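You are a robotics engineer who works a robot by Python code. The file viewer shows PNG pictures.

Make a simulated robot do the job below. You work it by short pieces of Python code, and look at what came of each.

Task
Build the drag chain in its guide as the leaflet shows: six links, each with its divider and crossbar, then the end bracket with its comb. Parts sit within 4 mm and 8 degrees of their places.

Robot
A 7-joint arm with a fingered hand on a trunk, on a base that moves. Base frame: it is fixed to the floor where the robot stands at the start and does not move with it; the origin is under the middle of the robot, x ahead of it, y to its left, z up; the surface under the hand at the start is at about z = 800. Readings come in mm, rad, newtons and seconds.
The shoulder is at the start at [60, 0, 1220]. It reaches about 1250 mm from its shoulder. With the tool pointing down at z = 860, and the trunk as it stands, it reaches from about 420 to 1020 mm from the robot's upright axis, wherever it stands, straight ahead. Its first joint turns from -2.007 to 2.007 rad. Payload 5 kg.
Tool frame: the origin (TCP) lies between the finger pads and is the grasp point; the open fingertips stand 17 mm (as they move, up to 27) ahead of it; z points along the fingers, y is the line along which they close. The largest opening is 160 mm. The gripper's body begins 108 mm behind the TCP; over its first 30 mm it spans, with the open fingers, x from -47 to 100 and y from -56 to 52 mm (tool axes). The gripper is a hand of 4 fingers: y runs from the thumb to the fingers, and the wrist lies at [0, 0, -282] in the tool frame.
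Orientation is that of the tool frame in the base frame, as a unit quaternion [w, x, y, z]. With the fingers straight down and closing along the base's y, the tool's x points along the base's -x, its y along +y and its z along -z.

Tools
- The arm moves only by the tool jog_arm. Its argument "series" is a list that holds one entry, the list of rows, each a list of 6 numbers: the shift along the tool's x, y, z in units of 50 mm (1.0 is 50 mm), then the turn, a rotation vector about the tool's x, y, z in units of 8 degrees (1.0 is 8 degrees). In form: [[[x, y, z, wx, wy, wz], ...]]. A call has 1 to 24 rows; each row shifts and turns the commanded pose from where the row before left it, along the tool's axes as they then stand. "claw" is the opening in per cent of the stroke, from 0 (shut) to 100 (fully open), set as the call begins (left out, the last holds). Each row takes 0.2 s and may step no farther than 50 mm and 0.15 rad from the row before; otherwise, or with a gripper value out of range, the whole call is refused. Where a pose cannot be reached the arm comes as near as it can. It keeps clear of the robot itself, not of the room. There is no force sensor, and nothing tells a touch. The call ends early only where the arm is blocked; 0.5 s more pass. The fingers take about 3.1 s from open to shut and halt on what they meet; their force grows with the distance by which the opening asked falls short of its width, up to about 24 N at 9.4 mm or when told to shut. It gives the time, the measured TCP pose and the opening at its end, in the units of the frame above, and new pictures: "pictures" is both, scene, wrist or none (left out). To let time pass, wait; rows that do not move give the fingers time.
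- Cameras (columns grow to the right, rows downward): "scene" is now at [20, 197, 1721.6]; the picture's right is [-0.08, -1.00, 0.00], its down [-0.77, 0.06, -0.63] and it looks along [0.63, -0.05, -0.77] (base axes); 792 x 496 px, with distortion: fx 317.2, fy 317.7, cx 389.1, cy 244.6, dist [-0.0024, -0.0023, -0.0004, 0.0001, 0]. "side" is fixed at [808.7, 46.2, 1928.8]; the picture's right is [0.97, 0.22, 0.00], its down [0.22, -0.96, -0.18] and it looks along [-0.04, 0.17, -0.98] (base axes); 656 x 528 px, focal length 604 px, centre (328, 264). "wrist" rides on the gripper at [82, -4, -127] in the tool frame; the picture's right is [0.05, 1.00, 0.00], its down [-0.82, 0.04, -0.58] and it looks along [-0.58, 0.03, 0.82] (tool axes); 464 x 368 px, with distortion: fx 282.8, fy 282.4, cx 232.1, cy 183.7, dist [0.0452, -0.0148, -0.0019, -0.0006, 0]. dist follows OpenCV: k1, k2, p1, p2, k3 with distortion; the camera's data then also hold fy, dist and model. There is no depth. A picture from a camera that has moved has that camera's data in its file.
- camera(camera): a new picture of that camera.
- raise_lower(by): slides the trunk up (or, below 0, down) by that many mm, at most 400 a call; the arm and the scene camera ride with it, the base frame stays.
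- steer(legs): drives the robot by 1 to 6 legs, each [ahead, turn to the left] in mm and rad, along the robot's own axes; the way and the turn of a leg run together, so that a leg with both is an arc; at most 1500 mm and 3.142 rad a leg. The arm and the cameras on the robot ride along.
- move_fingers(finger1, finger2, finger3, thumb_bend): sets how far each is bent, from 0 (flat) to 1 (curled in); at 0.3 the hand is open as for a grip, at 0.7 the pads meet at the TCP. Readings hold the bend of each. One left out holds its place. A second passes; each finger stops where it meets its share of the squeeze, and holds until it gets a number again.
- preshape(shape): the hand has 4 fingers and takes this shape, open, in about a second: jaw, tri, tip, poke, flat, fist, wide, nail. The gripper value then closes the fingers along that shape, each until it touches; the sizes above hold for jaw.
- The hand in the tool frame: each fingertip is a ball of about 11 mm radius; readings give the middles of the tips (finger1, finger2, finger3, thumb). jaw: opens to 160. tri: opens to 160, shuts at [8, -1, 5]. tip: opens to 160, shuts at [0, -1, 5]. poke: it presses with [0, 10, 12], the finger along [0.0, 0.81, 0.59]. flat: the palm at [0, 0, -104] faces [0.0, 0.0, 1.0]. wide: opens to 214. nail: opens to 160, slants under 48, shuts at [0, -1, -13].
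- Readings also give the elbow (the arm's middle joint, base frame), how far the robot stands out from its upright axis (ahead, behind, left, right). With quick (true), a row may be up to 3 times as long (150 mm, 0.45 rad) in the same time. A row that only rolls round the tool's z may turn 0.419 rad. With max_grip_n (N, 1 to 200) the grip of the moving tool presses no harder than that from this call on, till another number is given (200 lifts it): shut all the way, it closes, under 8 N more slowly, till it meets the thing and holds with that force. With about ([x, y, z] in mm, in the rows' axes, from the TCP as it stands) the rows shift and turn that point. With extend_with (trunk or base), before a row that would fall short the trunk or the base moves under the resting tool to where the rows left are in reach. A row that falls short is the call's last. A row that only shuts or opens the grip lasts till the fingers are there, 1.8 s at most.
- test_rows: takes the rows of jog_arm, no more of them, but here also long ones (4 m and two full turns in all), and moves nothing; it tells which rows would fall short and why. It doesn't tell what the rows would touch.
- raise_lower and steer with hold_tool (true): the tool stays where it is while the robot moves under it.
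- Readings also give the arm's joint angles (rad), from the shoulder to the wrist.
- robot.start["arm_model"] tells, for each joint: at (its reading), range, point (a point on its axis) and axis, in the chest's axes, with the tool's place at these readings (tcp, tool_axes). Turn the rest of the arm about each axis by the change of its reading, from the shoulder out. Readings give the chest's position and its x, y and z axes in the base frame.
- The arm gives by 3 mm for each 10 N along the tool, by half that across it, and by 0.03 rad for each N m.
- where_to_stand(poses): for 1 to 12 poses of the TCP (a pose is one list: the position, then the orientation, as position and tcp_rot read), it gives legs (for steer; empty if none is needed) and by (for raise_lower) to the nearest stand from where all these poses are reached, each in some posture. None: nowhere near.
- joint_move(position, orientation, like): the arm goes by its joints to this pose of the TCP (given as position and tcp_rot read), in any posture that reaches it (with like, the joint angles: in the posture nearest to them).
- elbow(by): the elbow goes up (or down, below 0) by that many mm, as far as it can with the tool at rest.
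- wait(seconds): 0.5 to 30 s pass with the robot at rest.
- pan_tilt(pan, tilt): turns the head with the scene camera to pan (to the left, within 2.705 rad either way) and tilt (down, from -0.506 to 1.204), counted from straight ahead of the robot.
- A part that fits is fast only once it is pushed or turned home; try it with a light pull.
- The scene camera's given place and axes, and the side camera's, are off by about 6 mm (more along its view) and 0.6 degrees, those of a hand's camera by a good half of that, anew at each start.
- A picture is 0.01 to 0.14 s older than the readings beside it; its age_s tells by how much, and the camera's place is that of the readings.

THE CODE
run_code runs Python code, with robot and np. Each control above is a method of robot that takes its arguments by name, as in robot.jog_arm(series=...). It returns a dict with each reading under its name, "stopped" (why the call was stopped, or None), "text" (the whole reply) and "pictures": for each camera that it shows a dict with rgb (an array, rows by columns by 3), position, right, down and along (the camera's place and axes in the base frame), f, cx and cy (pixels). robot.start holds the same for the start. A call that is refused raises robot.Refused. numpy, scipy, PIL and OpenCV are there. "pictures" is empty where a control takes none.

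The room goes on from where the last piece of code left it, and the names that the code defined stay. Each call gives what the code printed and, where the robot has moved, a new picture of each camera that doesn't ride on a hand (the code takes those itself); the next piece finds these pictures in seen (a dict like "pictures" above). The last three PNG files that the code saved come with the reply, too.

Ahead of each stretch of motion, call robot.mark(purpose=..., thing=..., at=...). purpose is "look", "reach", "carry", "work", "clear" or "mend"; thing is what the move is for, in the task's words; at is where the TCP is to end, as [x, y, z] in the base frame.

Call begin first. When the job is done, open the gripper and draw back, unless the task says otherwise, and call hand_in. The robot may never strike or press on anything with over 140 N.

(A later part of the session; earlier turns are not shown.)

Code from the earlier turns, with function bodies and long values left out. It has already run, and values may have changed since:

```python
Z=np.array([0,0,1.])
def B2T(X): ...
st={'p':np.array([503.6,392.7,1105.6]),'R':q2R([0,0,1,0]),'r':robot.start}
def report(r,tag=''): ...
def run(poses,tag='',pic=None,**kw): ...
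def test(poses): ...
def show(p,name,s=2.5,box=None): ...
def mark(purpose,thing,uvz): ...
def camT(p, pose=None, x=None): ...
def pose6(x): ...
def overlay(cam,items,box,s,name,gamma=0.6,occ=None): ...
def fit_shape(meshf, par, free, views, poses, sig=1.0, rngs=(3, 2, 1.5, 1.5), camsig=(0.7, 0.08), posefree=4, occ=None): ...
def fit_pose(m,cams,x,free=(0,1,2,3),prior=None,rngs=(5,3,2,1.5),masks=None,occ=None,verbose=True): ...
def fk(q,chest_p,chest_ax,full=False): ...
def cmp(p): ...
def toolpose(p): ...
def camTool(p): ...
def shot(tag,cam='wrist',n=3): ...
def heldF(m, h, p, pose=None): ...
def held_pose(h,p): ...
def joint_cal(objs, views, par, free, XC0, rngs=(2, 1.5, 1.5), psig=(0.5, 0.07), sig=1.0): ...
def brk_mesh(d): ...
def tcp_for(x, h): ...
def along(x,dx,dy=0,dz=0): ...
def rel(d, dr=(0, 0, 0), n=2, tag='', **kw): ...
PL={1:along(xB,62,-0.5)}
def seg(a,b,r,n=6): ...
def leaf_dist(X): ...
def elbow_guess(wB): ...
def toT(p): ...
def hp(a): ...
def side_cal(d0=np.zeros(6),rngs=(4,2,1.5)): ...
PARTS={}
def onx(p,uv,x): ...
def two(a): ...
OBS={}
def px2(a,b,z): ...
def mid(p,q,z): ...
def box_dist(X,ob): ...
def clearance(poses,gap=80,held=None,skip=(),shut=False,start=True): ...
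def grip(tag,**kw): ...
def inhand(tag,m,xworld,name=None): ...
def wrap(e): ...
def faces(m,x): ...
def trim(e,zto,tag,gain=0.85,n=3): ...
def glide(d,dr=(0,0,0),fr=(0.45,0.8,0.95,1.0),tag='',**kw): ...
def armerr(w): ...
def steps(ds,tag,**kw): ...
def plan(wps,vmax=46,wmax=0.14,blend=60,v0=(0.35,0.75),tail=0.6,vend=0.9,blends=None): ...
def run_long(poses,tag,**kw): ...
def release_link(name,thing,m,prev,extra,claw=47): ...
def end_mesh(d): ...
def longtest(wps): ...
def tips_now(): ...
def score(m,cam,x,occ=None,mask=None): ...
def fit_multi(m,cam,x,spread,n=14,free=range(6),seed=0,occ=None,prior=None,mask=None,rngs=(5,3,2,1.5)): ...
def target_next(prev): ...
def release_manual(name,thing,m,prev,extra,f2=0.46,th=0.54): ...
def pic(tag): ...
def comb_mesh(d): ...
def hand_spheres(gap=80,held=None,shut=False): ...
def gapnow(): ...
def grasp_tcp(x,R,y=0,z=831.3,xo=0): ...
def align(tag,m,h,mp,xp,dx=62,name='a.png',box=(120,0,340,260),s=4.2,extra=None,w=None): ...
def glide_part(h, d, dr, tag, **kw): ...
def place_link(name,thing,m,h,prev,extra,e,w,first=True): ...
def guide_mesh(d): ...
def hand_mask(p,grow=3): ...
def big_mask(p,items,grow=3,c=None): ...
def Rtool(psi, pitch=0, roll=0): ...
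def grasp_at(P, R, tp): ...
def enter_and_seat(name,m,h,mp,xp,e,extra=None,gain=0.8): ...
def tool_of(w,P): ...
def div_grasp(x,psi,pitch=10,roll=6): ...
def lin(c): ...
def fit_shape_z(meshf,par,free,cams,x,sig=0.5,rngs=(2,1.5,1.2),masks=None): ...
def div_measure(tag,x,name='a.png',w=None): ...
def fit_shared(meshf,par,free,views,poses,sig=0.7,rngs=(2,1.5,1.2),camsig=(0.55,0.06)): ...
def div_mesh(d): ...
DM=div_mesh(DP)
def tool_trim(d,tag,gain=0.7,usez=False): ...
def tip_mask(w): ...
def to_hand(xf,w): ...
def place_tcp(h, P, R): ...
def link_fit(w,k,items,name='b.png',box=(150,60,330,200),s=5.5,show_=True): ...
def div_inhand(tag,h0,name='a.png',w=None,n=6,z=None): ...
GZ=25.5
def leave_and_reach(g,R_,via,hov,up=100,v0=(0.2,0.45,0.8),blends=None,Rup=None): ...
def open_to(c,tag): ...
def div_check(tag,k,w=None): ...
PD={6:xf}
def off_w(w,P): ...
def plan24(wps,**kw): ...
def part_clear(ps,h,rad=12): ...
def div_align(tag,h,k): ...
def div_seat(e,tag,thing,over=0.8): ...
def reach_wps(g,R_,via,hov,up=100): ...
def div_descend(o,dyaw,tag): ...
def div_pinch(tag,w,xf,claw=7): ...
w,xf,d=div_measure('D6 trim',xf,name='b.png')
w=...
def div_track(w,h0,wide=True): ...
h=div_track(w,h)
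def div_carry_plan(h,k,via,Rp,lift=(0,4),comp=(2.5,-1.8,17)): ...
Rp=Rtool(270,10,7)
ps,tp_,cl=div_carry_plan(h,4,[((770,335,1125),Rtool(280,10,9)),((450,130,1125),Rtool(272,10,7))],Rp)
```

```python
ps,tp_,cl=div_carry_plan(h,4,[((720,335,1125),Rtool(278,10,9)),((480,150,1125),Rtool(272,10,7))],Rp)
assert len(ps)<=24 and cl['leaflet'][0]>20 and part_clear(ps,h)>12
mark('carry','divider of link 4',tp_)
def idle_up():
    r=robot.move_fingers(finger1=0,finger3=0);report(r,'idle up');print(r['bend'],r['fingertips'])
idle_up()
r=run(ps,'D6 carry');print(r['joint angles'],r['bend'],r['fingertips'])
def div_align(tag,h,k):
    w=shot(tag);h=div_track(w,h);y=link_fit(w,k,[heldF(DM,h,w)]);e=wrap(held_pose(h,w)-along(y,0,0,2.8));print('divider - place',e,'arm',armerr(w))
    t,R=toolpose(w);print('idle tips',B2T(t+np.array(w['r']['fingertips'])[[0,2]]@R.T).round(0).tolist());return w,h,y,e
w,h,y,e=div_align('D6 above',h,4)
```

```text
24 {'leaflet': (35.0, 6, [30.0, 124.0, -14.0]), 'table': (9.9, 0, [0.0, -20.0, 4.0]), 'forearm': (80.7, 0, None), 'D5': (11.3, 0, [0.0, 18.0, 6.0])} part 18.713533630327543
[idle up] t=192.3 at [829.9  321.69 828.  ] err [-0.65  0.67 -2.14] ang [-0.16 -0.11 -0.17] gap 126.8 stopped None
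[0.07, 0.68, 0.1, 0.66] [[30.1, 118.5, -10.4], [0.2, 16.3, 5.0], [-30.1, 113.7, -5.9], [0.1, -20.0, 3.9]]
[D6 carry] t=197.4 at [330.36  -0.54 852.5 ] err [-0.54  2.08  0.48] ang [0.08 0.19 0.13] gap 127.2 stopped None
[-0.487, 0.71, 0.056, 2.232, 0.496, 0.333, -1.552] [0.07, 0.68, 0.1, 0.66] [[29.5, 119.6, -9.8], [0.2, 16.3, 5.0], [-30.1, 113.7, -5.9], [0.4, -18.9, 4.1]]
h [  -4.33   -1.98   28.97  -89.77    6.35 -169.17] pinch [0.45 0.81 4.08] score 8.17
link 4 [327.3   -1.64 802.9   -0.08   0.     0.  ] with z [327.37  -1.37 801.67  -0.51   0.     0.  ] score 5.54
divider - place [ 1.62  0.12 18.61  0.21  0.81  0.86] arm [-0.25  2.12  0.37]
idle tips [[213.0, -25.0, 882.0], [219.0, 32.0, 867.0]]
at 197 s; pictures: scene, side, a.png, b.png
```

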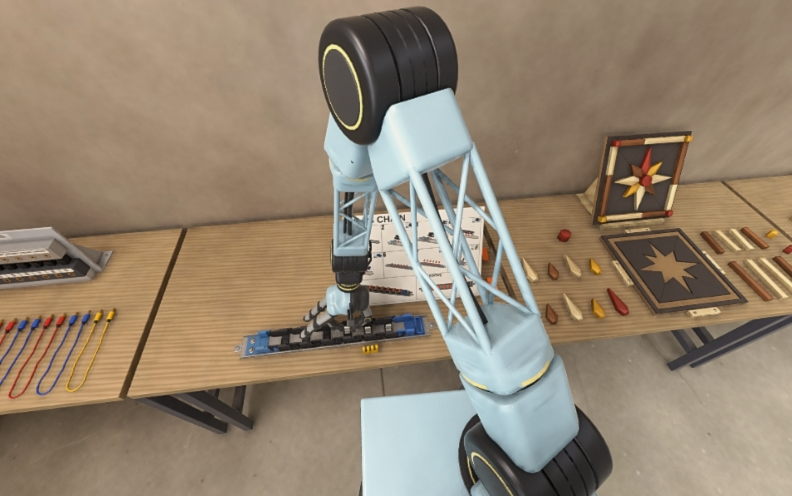

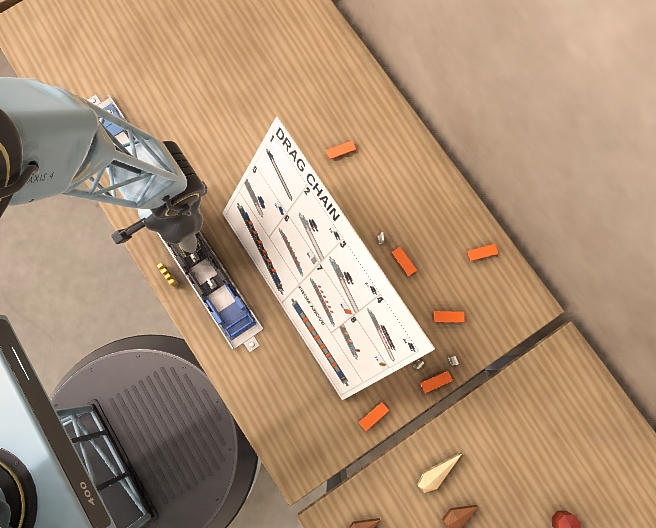

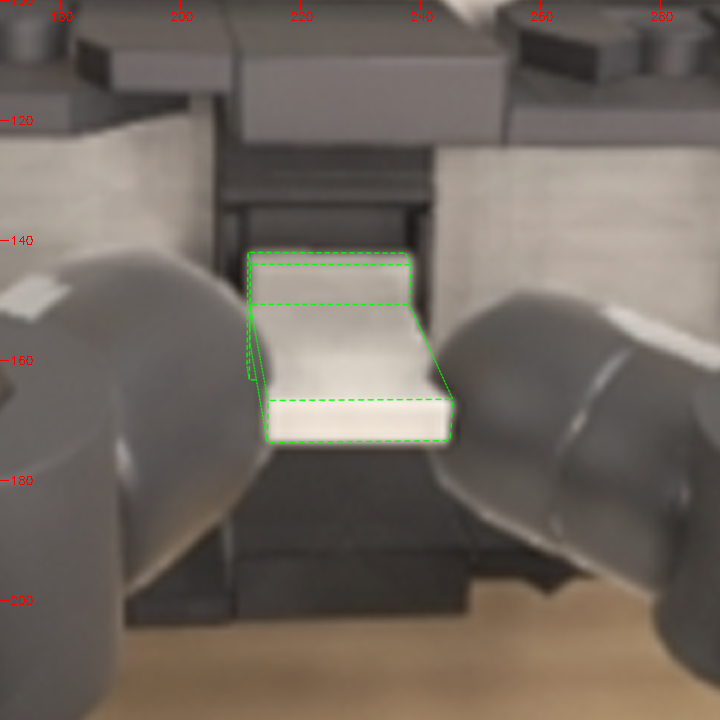

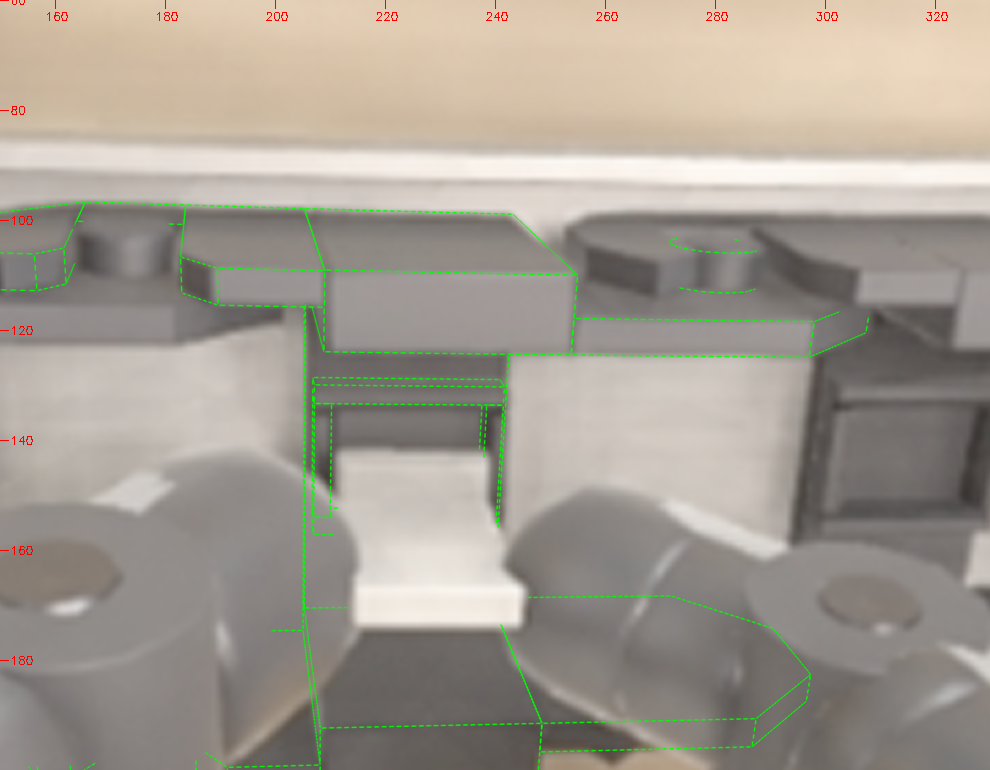

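```python
def div_finish(name,k,h,e,y,over=0.0):
    PL[k][:2]=y[:2];e=e.copy();assert abs(e[0])<4 and abs(e[1])<3
    e[0]-=0.6*np.sign(e[0])*min(1,abs(e[0]))
    r=div_seat(e,name+' seat','divider of link %d'%k,over=over)
    w=shot(name+' seat');h2=div_track(w,h,wide=False);y=link_fit(w,k,[heldF(DM,h2,w)]);e2=wrap(held_pose(h2,w)-along(y,0,0,2.8));print('seated',e2,armerr(w))
    if abs(e2[0])<1.6 and abs(e2[1])<1.7 and e2[2]<1.6:
        mark('clear','divider of link %d'%k,B2T(st['p']));r=open_to(19,name+' open');w,xf=div_check(name+' open',k);PD[k]=xf
def div_seat(e,tag,thing,over=0.8):
    mark('work',thing,B2T(st['p'])-e[:3]);H=e[2];ds=[]
    for zr,f in((H-3.5,0.45),(H-8,0.85),(6,1),(3.2,1),(1.2,1),(0.2-over/2,1),(-over,1)):
        ds.append((-e[0]*f,-e[1]*f,zr-H))
    return steps(ds,tag)
div_finish('D6',4,h,e,y,over=-0.2)
```

```text
[D6 seat] t=199.2 at [329.23  -0.5  832.8 ] err [-0.66  2.24 -0.81] ang [ 0.13  0.28 -0.04] gap 126.5 stopped None
h [  -4.67   -1.97   28.97  -90.49    5.74 -169.11] pinch [0.17 0.5  4.06] score 4.37
link 4 [328.43  -1.71 802.9   -0.08   0.     0.  ] with z [328.44  -1.53 802.24  -0.38   0.     0.  ] score 5.08
seated [-0.7  -0.59 -1.85  0.54  1.51  0.96] [-0.47  1.06 -1.05]
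[D6 open] t=200.8 at [328.02  -0.82 832.1 ] err [-1.87  1.93 -1.51] ang [0.08 0.19 0.13] gap 30.1 stopped None
link 4 [327.25  -1.69 802.9   -0.08   0.     0.  ] with z [327.22  -1.61 802.57  -0.31   0.     0.  ] score 5.11
best [327.03  -0.91 805.37  -0.98  -1.61   0.89] score 9.13
divider - place [-0.19  0.7   0.   -0.67 -1.61  0.89]
at 201 s; pictures: scene, side, b.png, a.png
```

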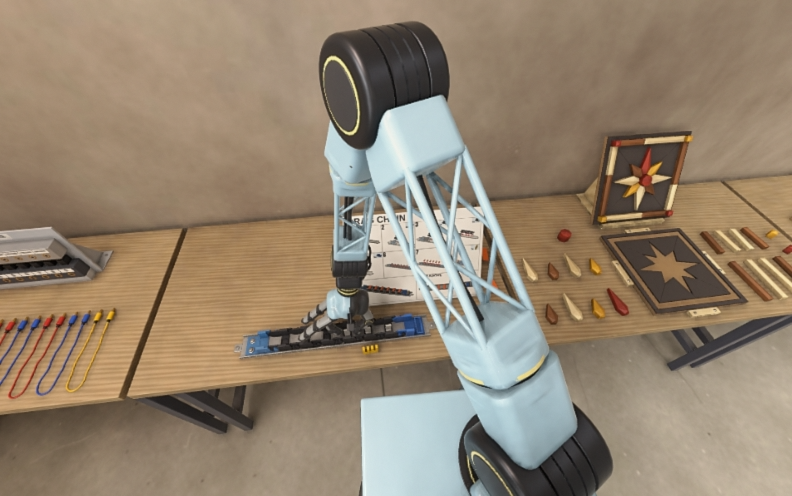

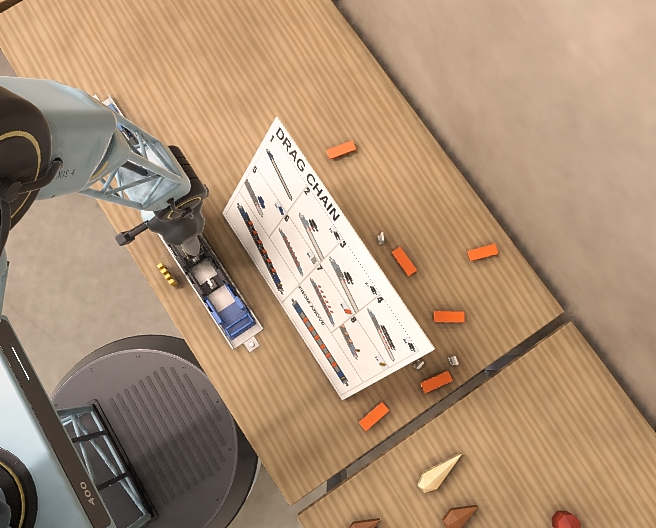

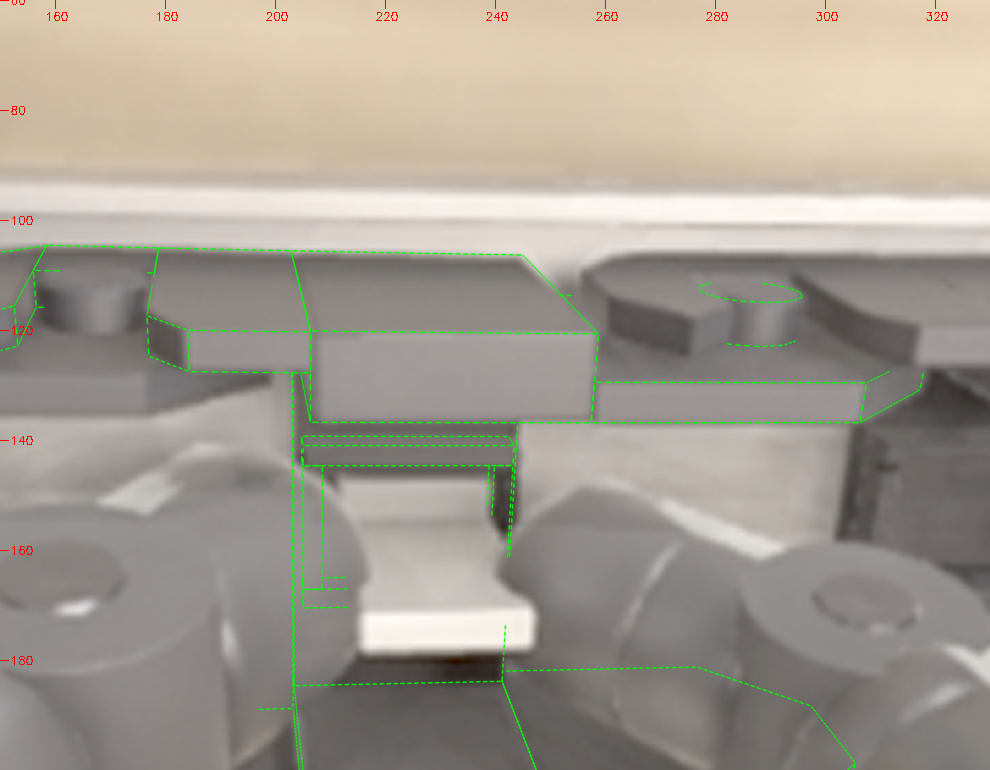

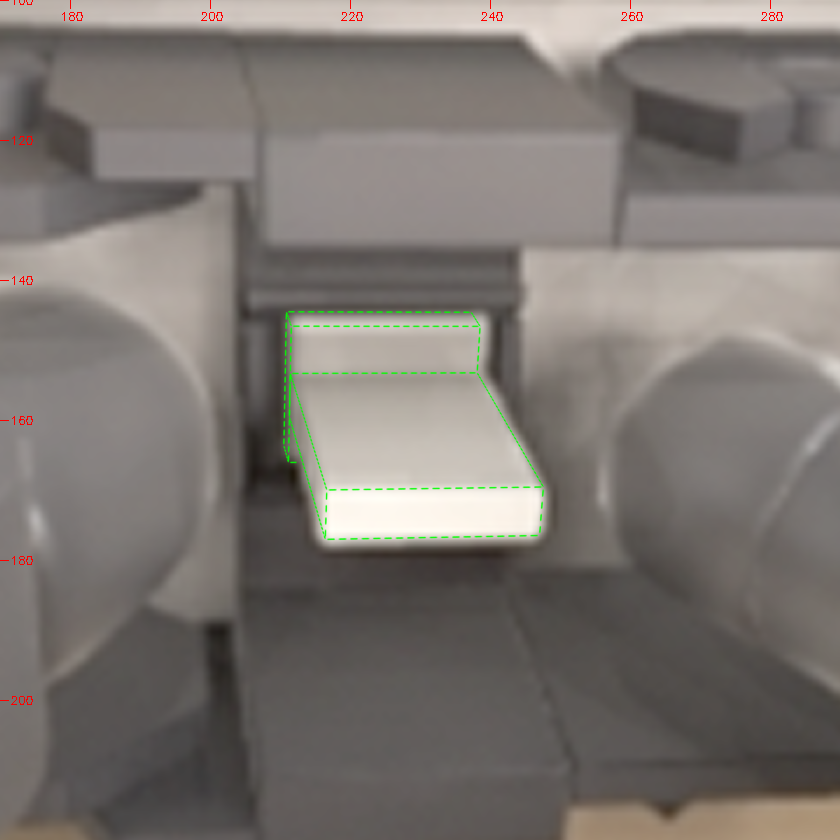

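```python
def go_div(nm,psi,pitch,roll,via,pre,hov,k,up=80,minleaf=18):
    g,R_=div_grasp(PARTS[nm],psi,pitch,roll);g=np.array(g)
    wps=reach_wps(g,R_,via+[(tuple(g+pre),R_)],hov,up=up)
    ps=plan24(wps,blends=[40]+[115]*len(via)+[50],v0=(0.2,0.45,0.8));cl=clearance(ps,gap=31,skip=('chain',nm));print(len(ps),cl)
    tx=test(ps[::2]+ps[-1:]);print(tx.split('\n')[0])
    assert len(ps)<=24 and cl['leaflet'][0]>minleaf and cl['forearm'][0]>15 and 'every row' in tx
    mark('reach','divider of link %d'%k,g);r=run(ps,nm+' hover');print(r['joint angles'])
    w,xf,d=div_measure(nm+' hover',PARTS[nm]);show(w,'b.png',2);o=off_w(w,xf[:3]+Z*GZ);print('world offset',o);return w,xf,o
w,xf,o=go_div('D5',257.2,10,7,[((480,110,1120),Rtool(265,10,7)),((790,335,1120),Rtool(257,10,7))],(-2,14,100),(-1.5,-1,15),3)
```

```text
25 {'leaflet': (33.2, 21, [84.0, -4.0, -135.0]), 'table': (13.3, 0, [0.0, -28.0, 4.0]), 'forearm': (75.1, 25, None), 'B5': (17.0, 25, [0.0, -28.0, 4.0])}
every row is in reach
Traceback (most recent call last):
  File "code116", line 9, in <module>
    w,xf,o=go_div('D5',257.2,10,7,[((480,110,1120),Rtool(265,10,7)),((790,335,1120),Rtool(257,10,7))],(-2,14,100),(-1.5,-1,15),3)
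           ~~~~~~^^^^^^^^^^^^^^^^^^^^^^^^^^^^^^^^^^^^^^^^^^^^^^^^^^^^^^^^^^^^^^^^^^^^^^^^^^^^^^^^^^^^^^^^^^^^^^^^^^^^^^^^^^^^^^^^
  File "code116", line 6, in go_div
    assert len(ps)<=24 and cl['leaflet'][0]>minleaf and cl['forearm'][0]>15 and 'every row' in tx
           ^^^^^^^^^^^^^^^^^^^^^^^^^^^^^^^^^^^^^^^^^^^^^^^^^^^^^^^^^^^^^^^^^^^^^^^^^^^^^^^^^^^^^^
AssertionError
at 201 s; pictures: scene, side
```

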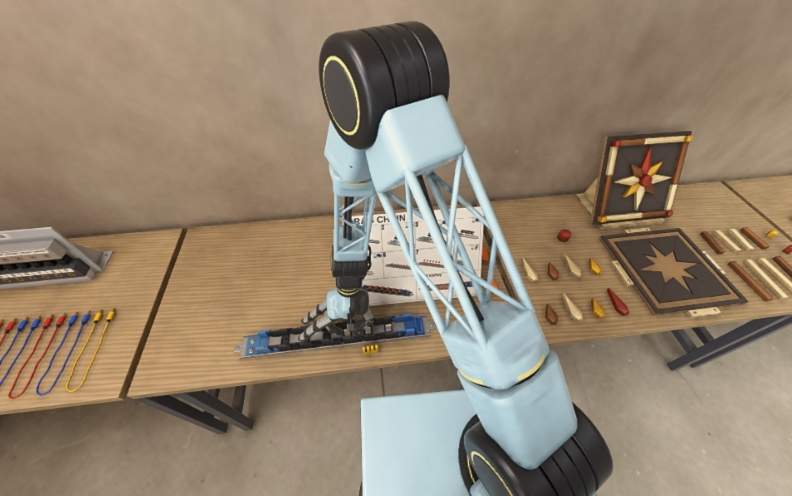

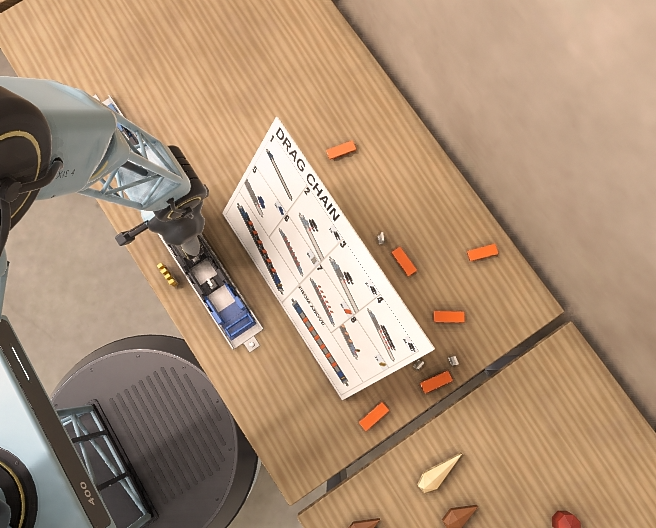

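```python
def plan24(wps,**kw):
    for o in(dict(vmax=46),dict(vmax=49.7,wmax=0.148),dict(vmax=49.7,wmax=0.148,tail=0.66,vend=1.2),dict(vmax=49.8,wmax=0.148,tail=0.7,vend=1.6)):
        ps=plan(wps,**{**kw,**o})
        if len(ps)<=24: break
    return ps
w,xf,o=go_div('D5',257.2,10,7,[((530,130,1112),Rtool(265,10,7)),((780,322,1118),Rtool(257,10,7))],(-2,14,100),(-1.5,-1,15),3,up=70)
```

```text
24 {'leaflet': (30.0, 14, [0.0, -28.0, 4.0]), 'table': (13.3, 0, [0.0, -28.0, 4.0]), 'forearm': (75.1, 24, None), 'B5': (17.0, 24, [0.0, -28.0, 4.0])}
every row is in reach
[D5 hover] t=205.8 at [819.56 289.75 844.9 ] err [ 0.19  0.58 -0.25] ang [ 0.16  0.3  -0.33] gap 31.2 stopped None
[0.159, 1.012, -0.237, 1.475, 0.394, 0.901, -1.962]
best [819.91 289.61 799.8  -11.15   0.     0.  ] score 8.34
pinch error (tool) [-3.19 -2.92 14.3 ] arm [ 0.43  0.71 -0.12]
world offset [  1.2    0.35 -14.88]
at 206 s; pictures: scene, side, a.png, b.png
```

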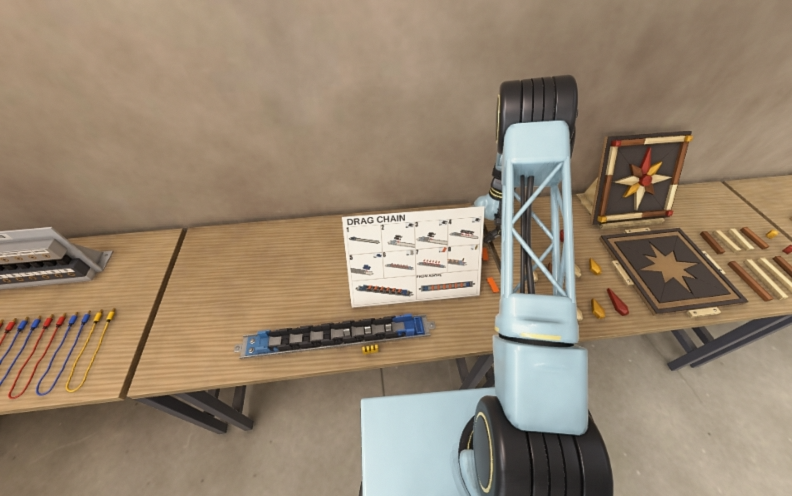

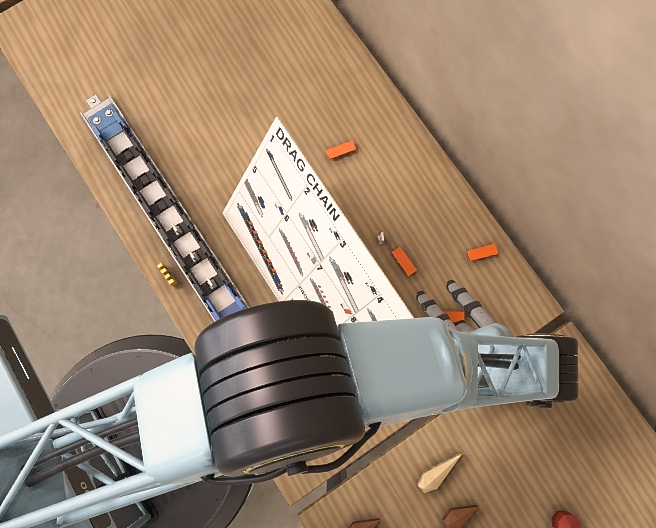

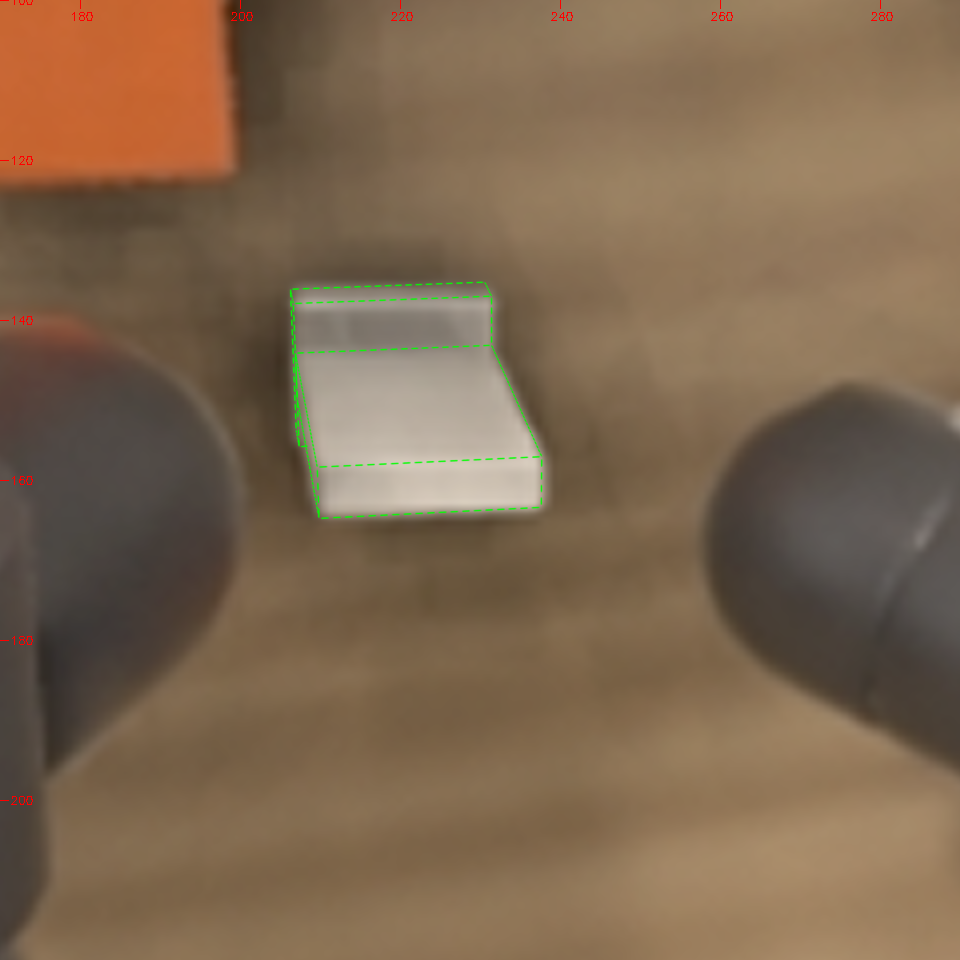

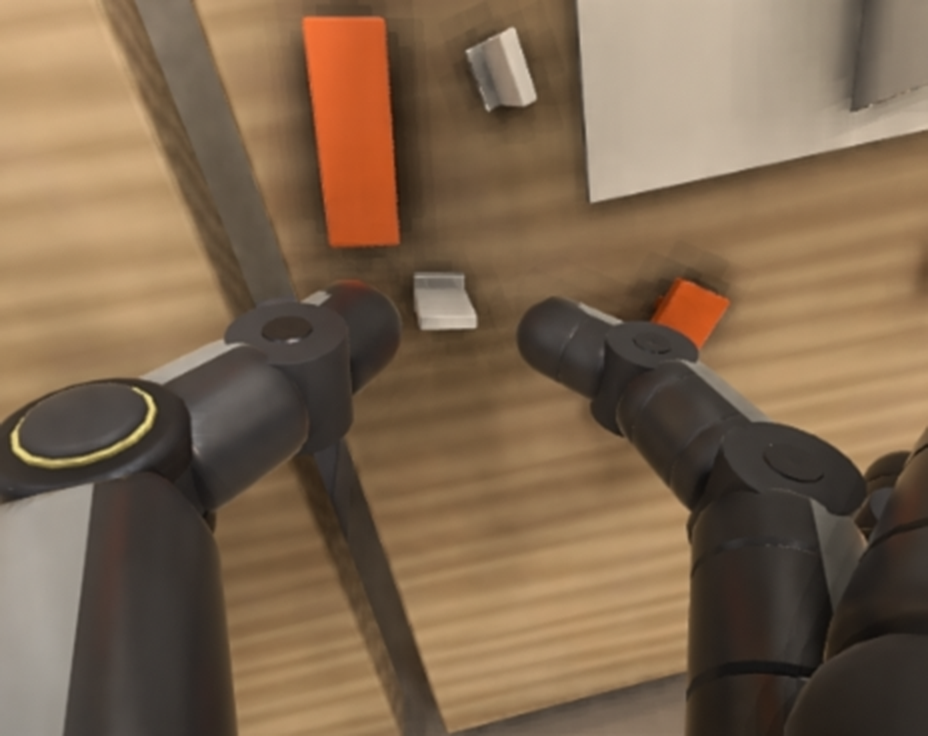

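```python
x4=fit_multi(DM,lin(camT(w)),PARTS['D4'],[0.8,0.8,0,2,0,0],free=(0,1,3),n=8,mask=hand_mask(w,1),rngs=(3,2,1.5,1.2));PARTS['D4']=x4
r=div_descend(o+[0.2,-0.3,0],1.0,'D5 down')
w,xf,d=div_measure('D5 down',xf,name='b.png')
if abs(d[0])<1.15 and abs(d[1])<1.8: w,h=div_pinch('D5 grip',w,xf)
```

```text
best [790.61 231.03 799.8  -77.58   0.     0.  ] score 8.68
[D5 down] t=207.6 at [820.15 290.44 830.1 ] err [-0.63  1.22 -0.17] ang [-0.04  0.33  0.14] gap 31.2 stopped None
best [819.37 290.1  799.8  -12.49   0.     0.  ] score 8.29
pinch error (tool) [-0.48 -0.32 -0.46] arm [-0.8   1.08 -0.44]
[D5 grip] t=209.1 at [820.15 290.44 830.3 ] err [-0.63  1.22  0.03] ang [-0.04  0.33  0.14] gap 13.1 stopped None
[0.13, 0.68, 0.14, 0.66] [[29.5, 111.8, -3.9], [0.0, 16.3, 5.8], [-30.4, 109.8, -4.1], [-0.4, -20.1, 4.0]]
h0 [  -4.93   -3.18   29.45  -89.13    7.08 -169.84]
h [  -5.17   -2.15   29.45  -88.97    5.67 -169.29] pinch [-0.48  0.41  4.52] score 7.37
at 209 s; pictures: scene, side, b.png, a.png
```

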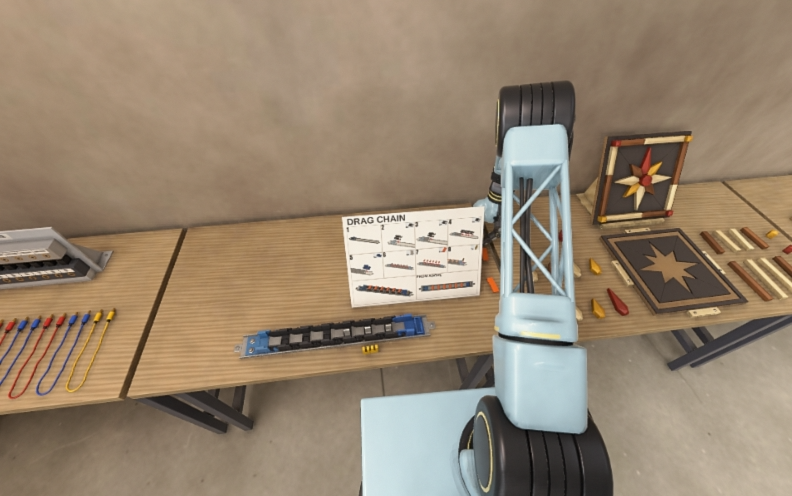

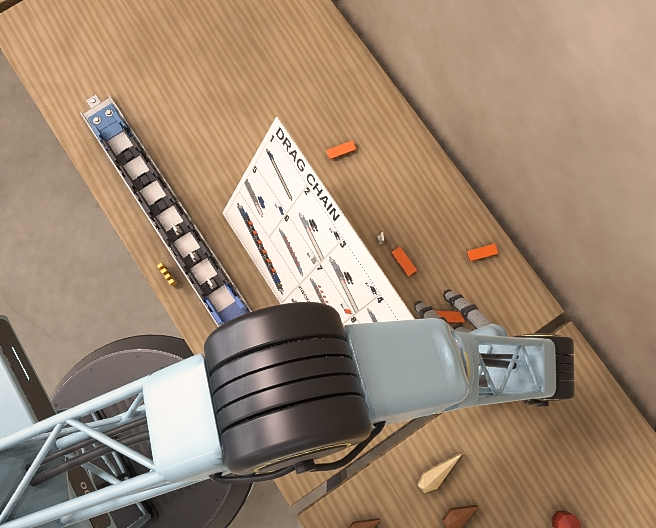

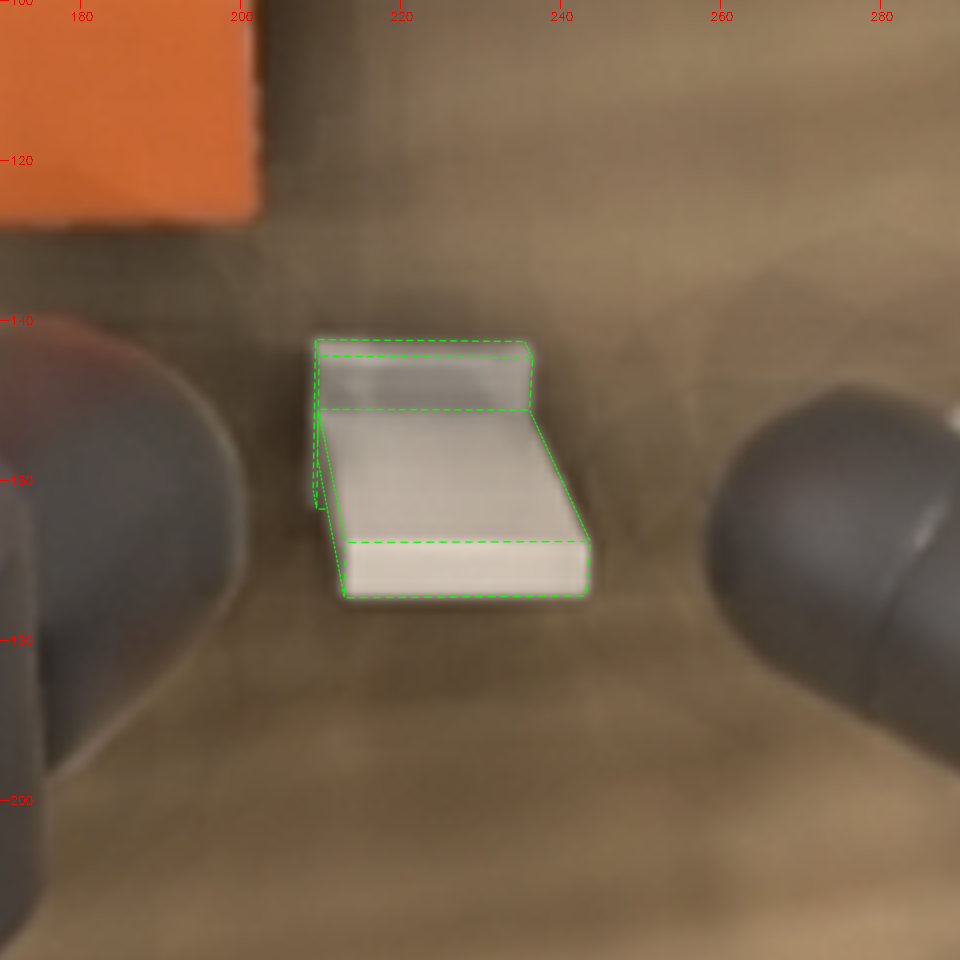

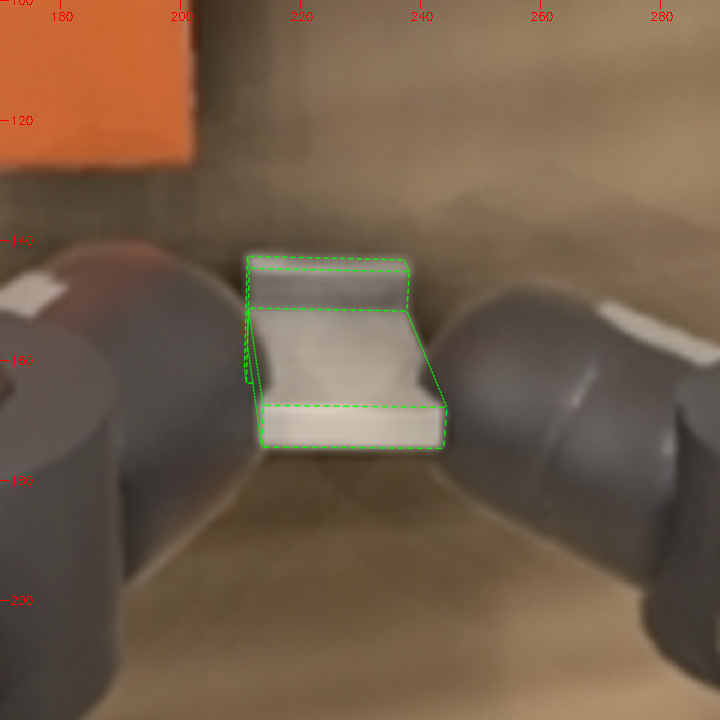

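```python
wq=pic('D6 above');y=link_fit(wq,3,[heldF(DM,[-4.33,-1.98,28.97,-89.77,6.35,-169.17],wq)],show_=False);PL[3][:2]=y[:2]
OBS.pop('D5')
Rp=Rtool(270.7,10,7)
ps,tp_,cl=div_carry_plan(h,3,[((735,322,1122),Rtool(258,10,7)),((470,150,1122),Rtool(266,10,7))],Rp,lift=(2,8))
tx=test(ps[::2]+ps[-1:]);print(tx.split('\n')[0])
assert len(ps)<=24 and cl['leaflet'][0]>20 and part_clear(ps,h)>12 and 'every row' in tx
mark('carry','divider of link 3',tp_)
idle_up()
r=run(ps,'D5 carry');print(r['joint angles'],r['bend'],r['fingertips'])
w,h,y,e=div_align('D5 above',h,3)
```

```text
link 3 [264.76  -2.13 803.     0.25   0.     0.  ] with z [264.41  -1.98 802.37   0.1    0.     0.  ] score 5.88
24 {'leaflet': (26.4, 4, [84.0, -4.0, -135.0]), 'table': (11.0, 0, [0.0, -20.0, 4.0]), 'forearm': (66.5, 0, None), 'B5': (6.3, 0, [0.0, -20.0, 4.0])} part 15.096740714552098
every row is in reach
[idle up] t=210.1 at [820.15 290.44 830.3 ] err [-0.63  1.22  0.03] ang [-0.04  0.33  0.14] gap 124.3 stopped None
[0.1, 0.68, 0.1, 0.66] [[29.8, 116.3, -8.2], [0.0, 16.3, 5.8], [-30.1, 114.5, -7.5], [-0.4, -20.1, 4.0]]
[D5 carry] t=215.4 at [267.96  -2.91 855.5 ] err [-0.41  0.82  2.75] ang [-0.2   0.1  -0.29] gap 124.4 stopped None
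[-0.609, 0.73, 0.038, 2.154, 0.496, 0.379, -1.443] [0.09, 0.68, 0.1, 0.66] [[29.8, 116.3, -8.2], [0.0, 16.3, 5.8], [-30.3, 116.1, -7.0], [-0.4, -20.1, 4.0]]
h [  -5.45   -1.83   29.45  -87.86    5.48 -169.21] pinch [-0.77  0.74  4.52] score 7.56
link 3 [266.05  -2.36 803.     0.25   0.     0.  ] with z [266.21  -2.17 802.27  -0.33   0.     0.  ] score 5.12
divider - place [ 0.71 -0.24 19.67 -1.69  1.2   0.32] arm [0.36 1.19 1.95]
idle tips [[154.0, -29.0, 882.0], [154.0, 30.0, 870.0]]
at 215 s; pictures: scene, side, a.png, b.png
```

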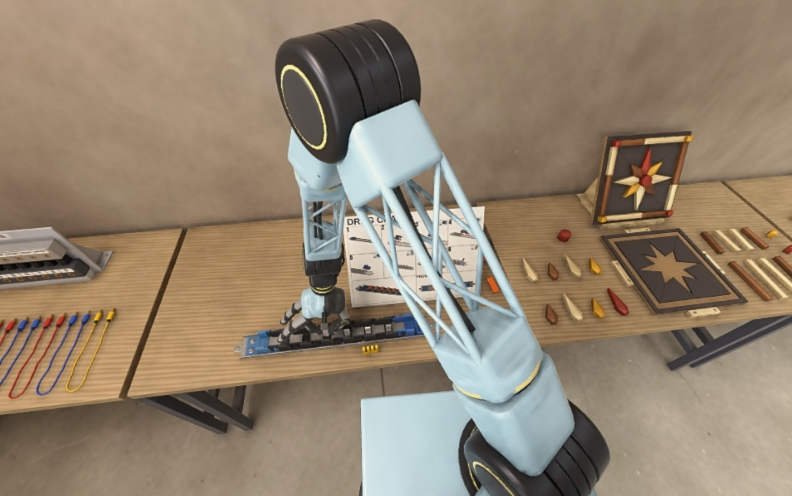

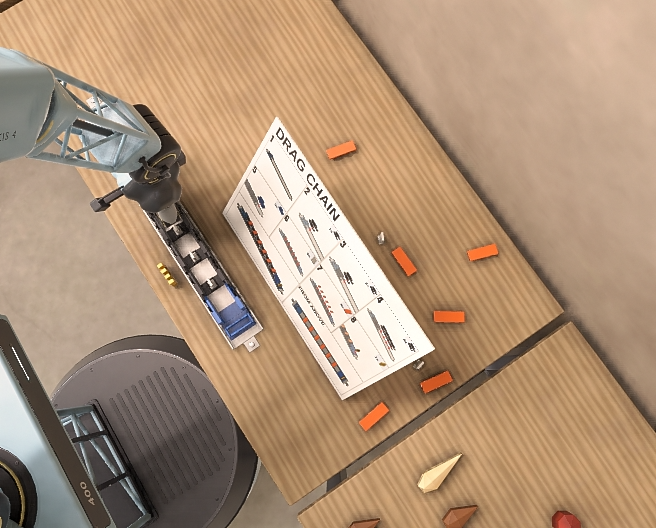

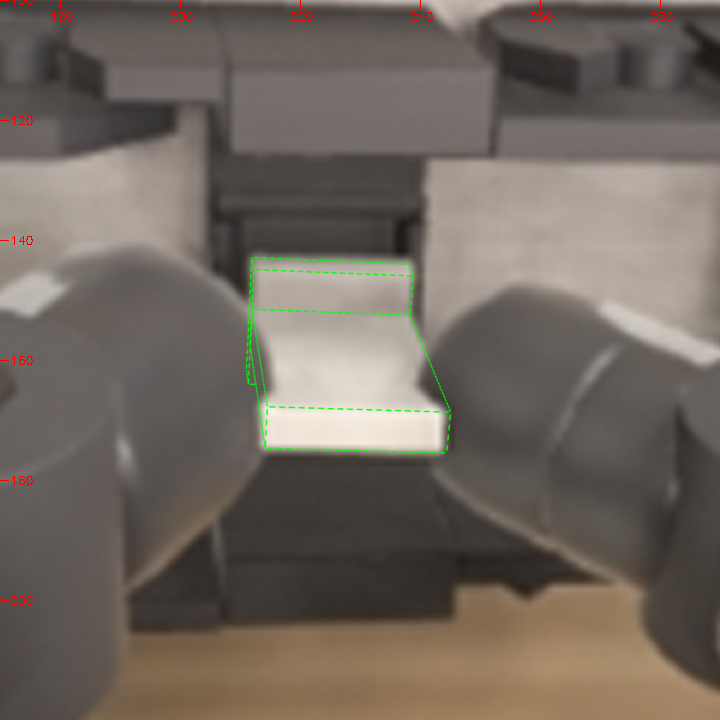

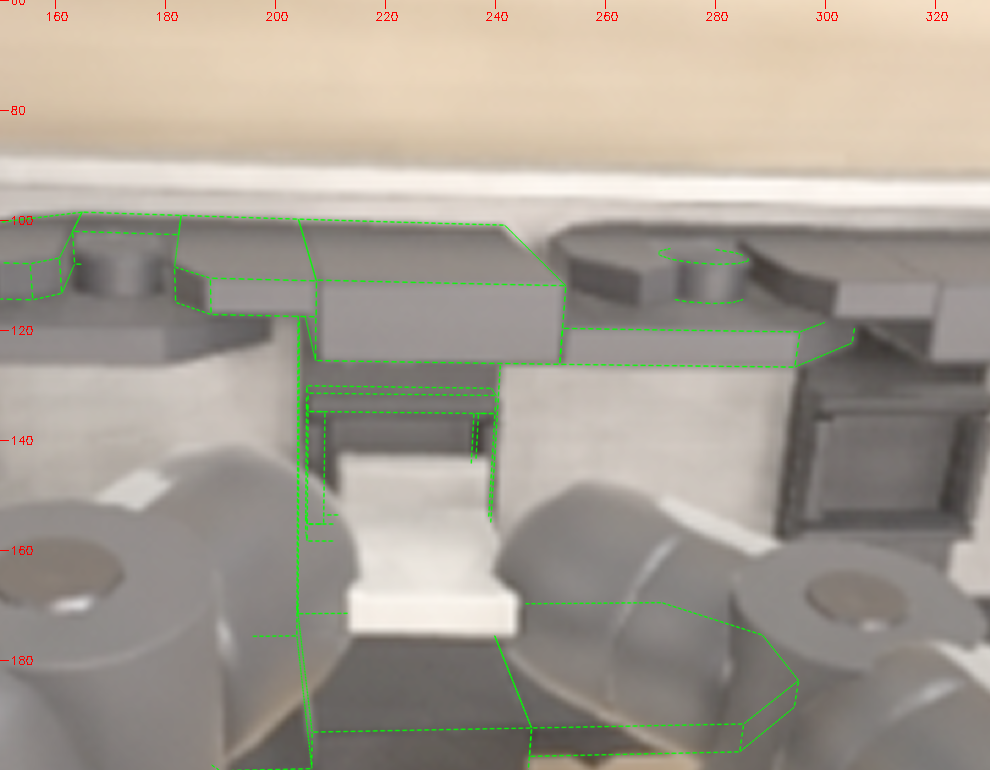

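```python
e[2]-=1.4
div_finish('D5',3,h,e,y,over=0)
```

```text
[D5 seat] t=216.9 at [266.76  -0.61 836.  ] err [-1.33  2.88  1.53] ang [ 0.    0.27 -0.21] gap 124.1 stopped None
h [  -5.82   -1.57   29.45  -88.94    5.41 -169.39] pinch [-1.18  0.88  4.5 ] score 8.31
link 3 [265.92  -1.69 803.     0.25   0.     0.  ] with z [265.99  -1.64 802.67  -0.18   0.     0.  ] score 4.84
seated [-0.68  1.09  0.82 -0.74  1.55  0.39] [-0.66  2.37  1.8 ]
[D5 open] t=218.4 at [267.63  -2.26 834.2 ] err [-0.46  1.22 -0.27] ang [-0.11  0.31 -0.31] gap 30.1 stopped None
link 3 [265.63  -2.47 803.     0.25   0.     0.  ] with z [265.78  -2.31 802.42  -0.24   0.     0.  ] score 4.97
best [266.35  -1.26 805.22  -1.18  -1.75   0.53] score 9.09
divider - place [ 0.57  1.05  0.   -0.93 -1.75  0.53]
at 218 s; pictures: scene, side, b.png, a.png
```

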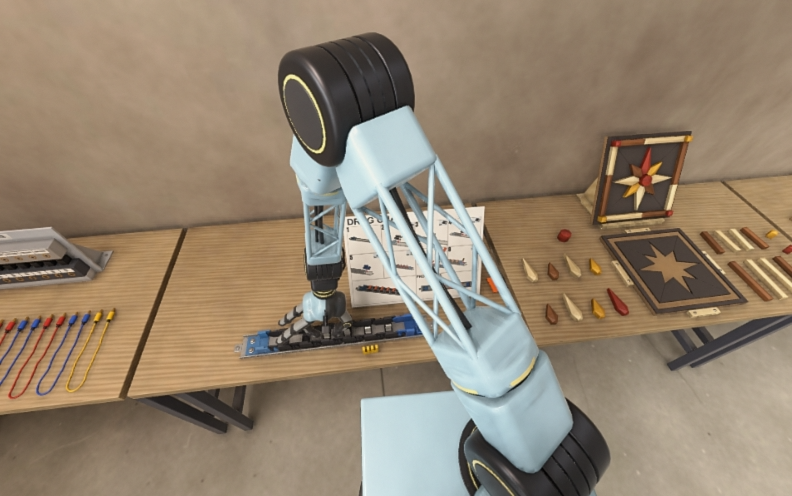

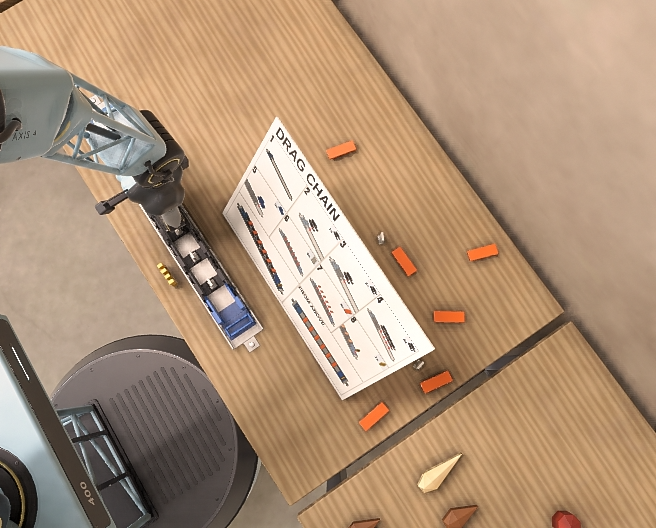

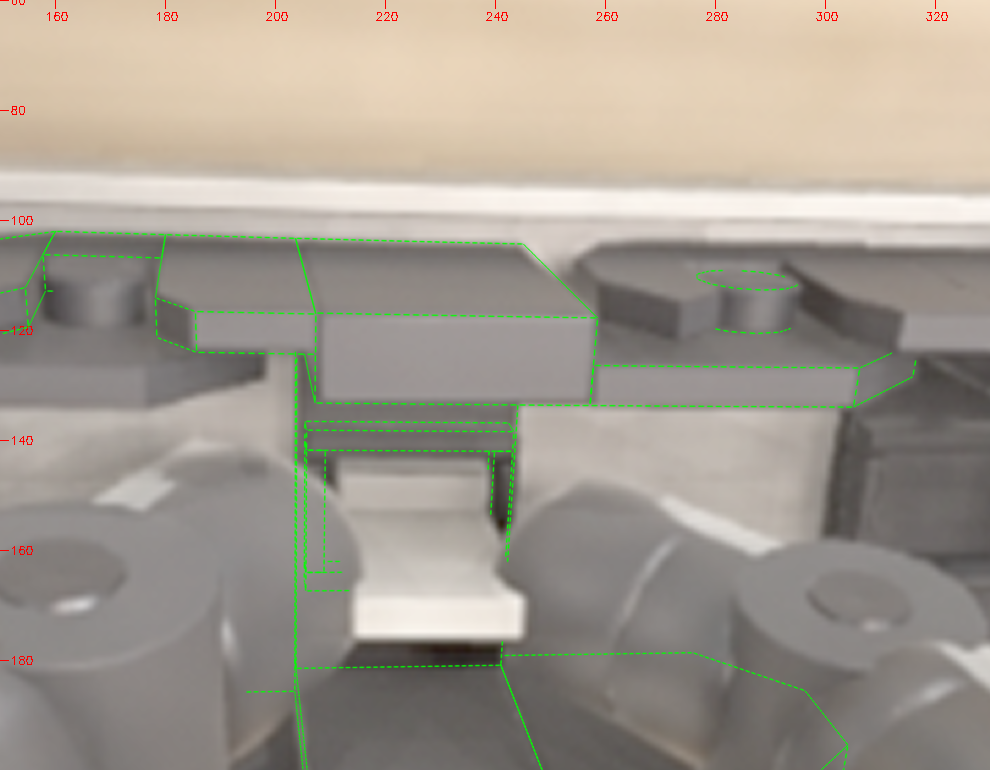

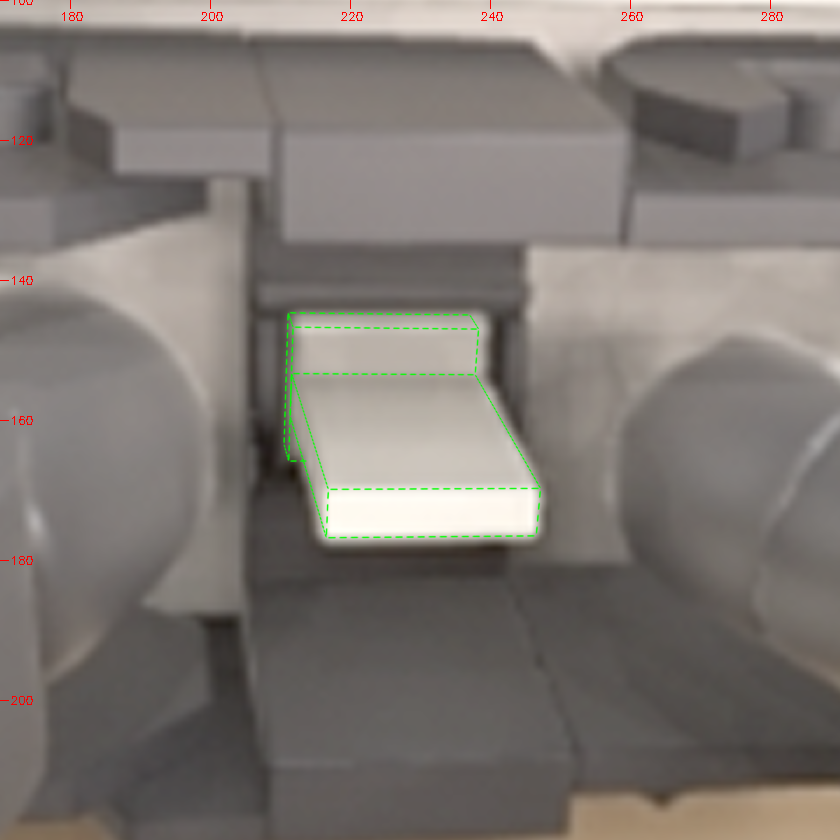

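```python
g,R_=div_grasp(PARTS['D1'],244.4,14,6);g=np.array(g)
def try_path(wps,blends,skip,gap=31,v0=(0.2,0.45,0.8)):
    ps=plan24(wps,blends=blends,v0=v0);cl=clearance(ps,gap=gap,skip=skip);print(len(ps),cl);return ps,cl
c0=B2T(st['p'])
wps=[((c0[0],c0[1],885),st['R']),((235,150,895),Rtool(265,12,5)),((255,370,895),Rtool(250,14,4)),((520,352,893),R_),(tuple(g+[-3,1,15]),R_)]
ps,cl=try_path(wps,[25,80,130,45],('D1',))
print(test(ps[::2]+ps[-1:]))
```

```text
21 {'leaflet': (22.5, 7, [0.0, -60.0, -58.0]), 'table': (14.2, 0, [0.0, -28.0, 4.0]), 'forearm': (64.2, 21, None), 'B2': (18.8, 21, [0.0, -28.0, 4.0]), 'chain': (-24.6, 0, [0.0, -28.0, 4.0])}
every row is in reach
fingertips at the last pose, as now bent (base frame): [[785.0, 418.0, 878.0], [841.0, 336.0, 842.0], [840.0, 440.0, 865.0], [859.0, 286.0, 838.0]]
at 218 s; pictures: scene, side
```

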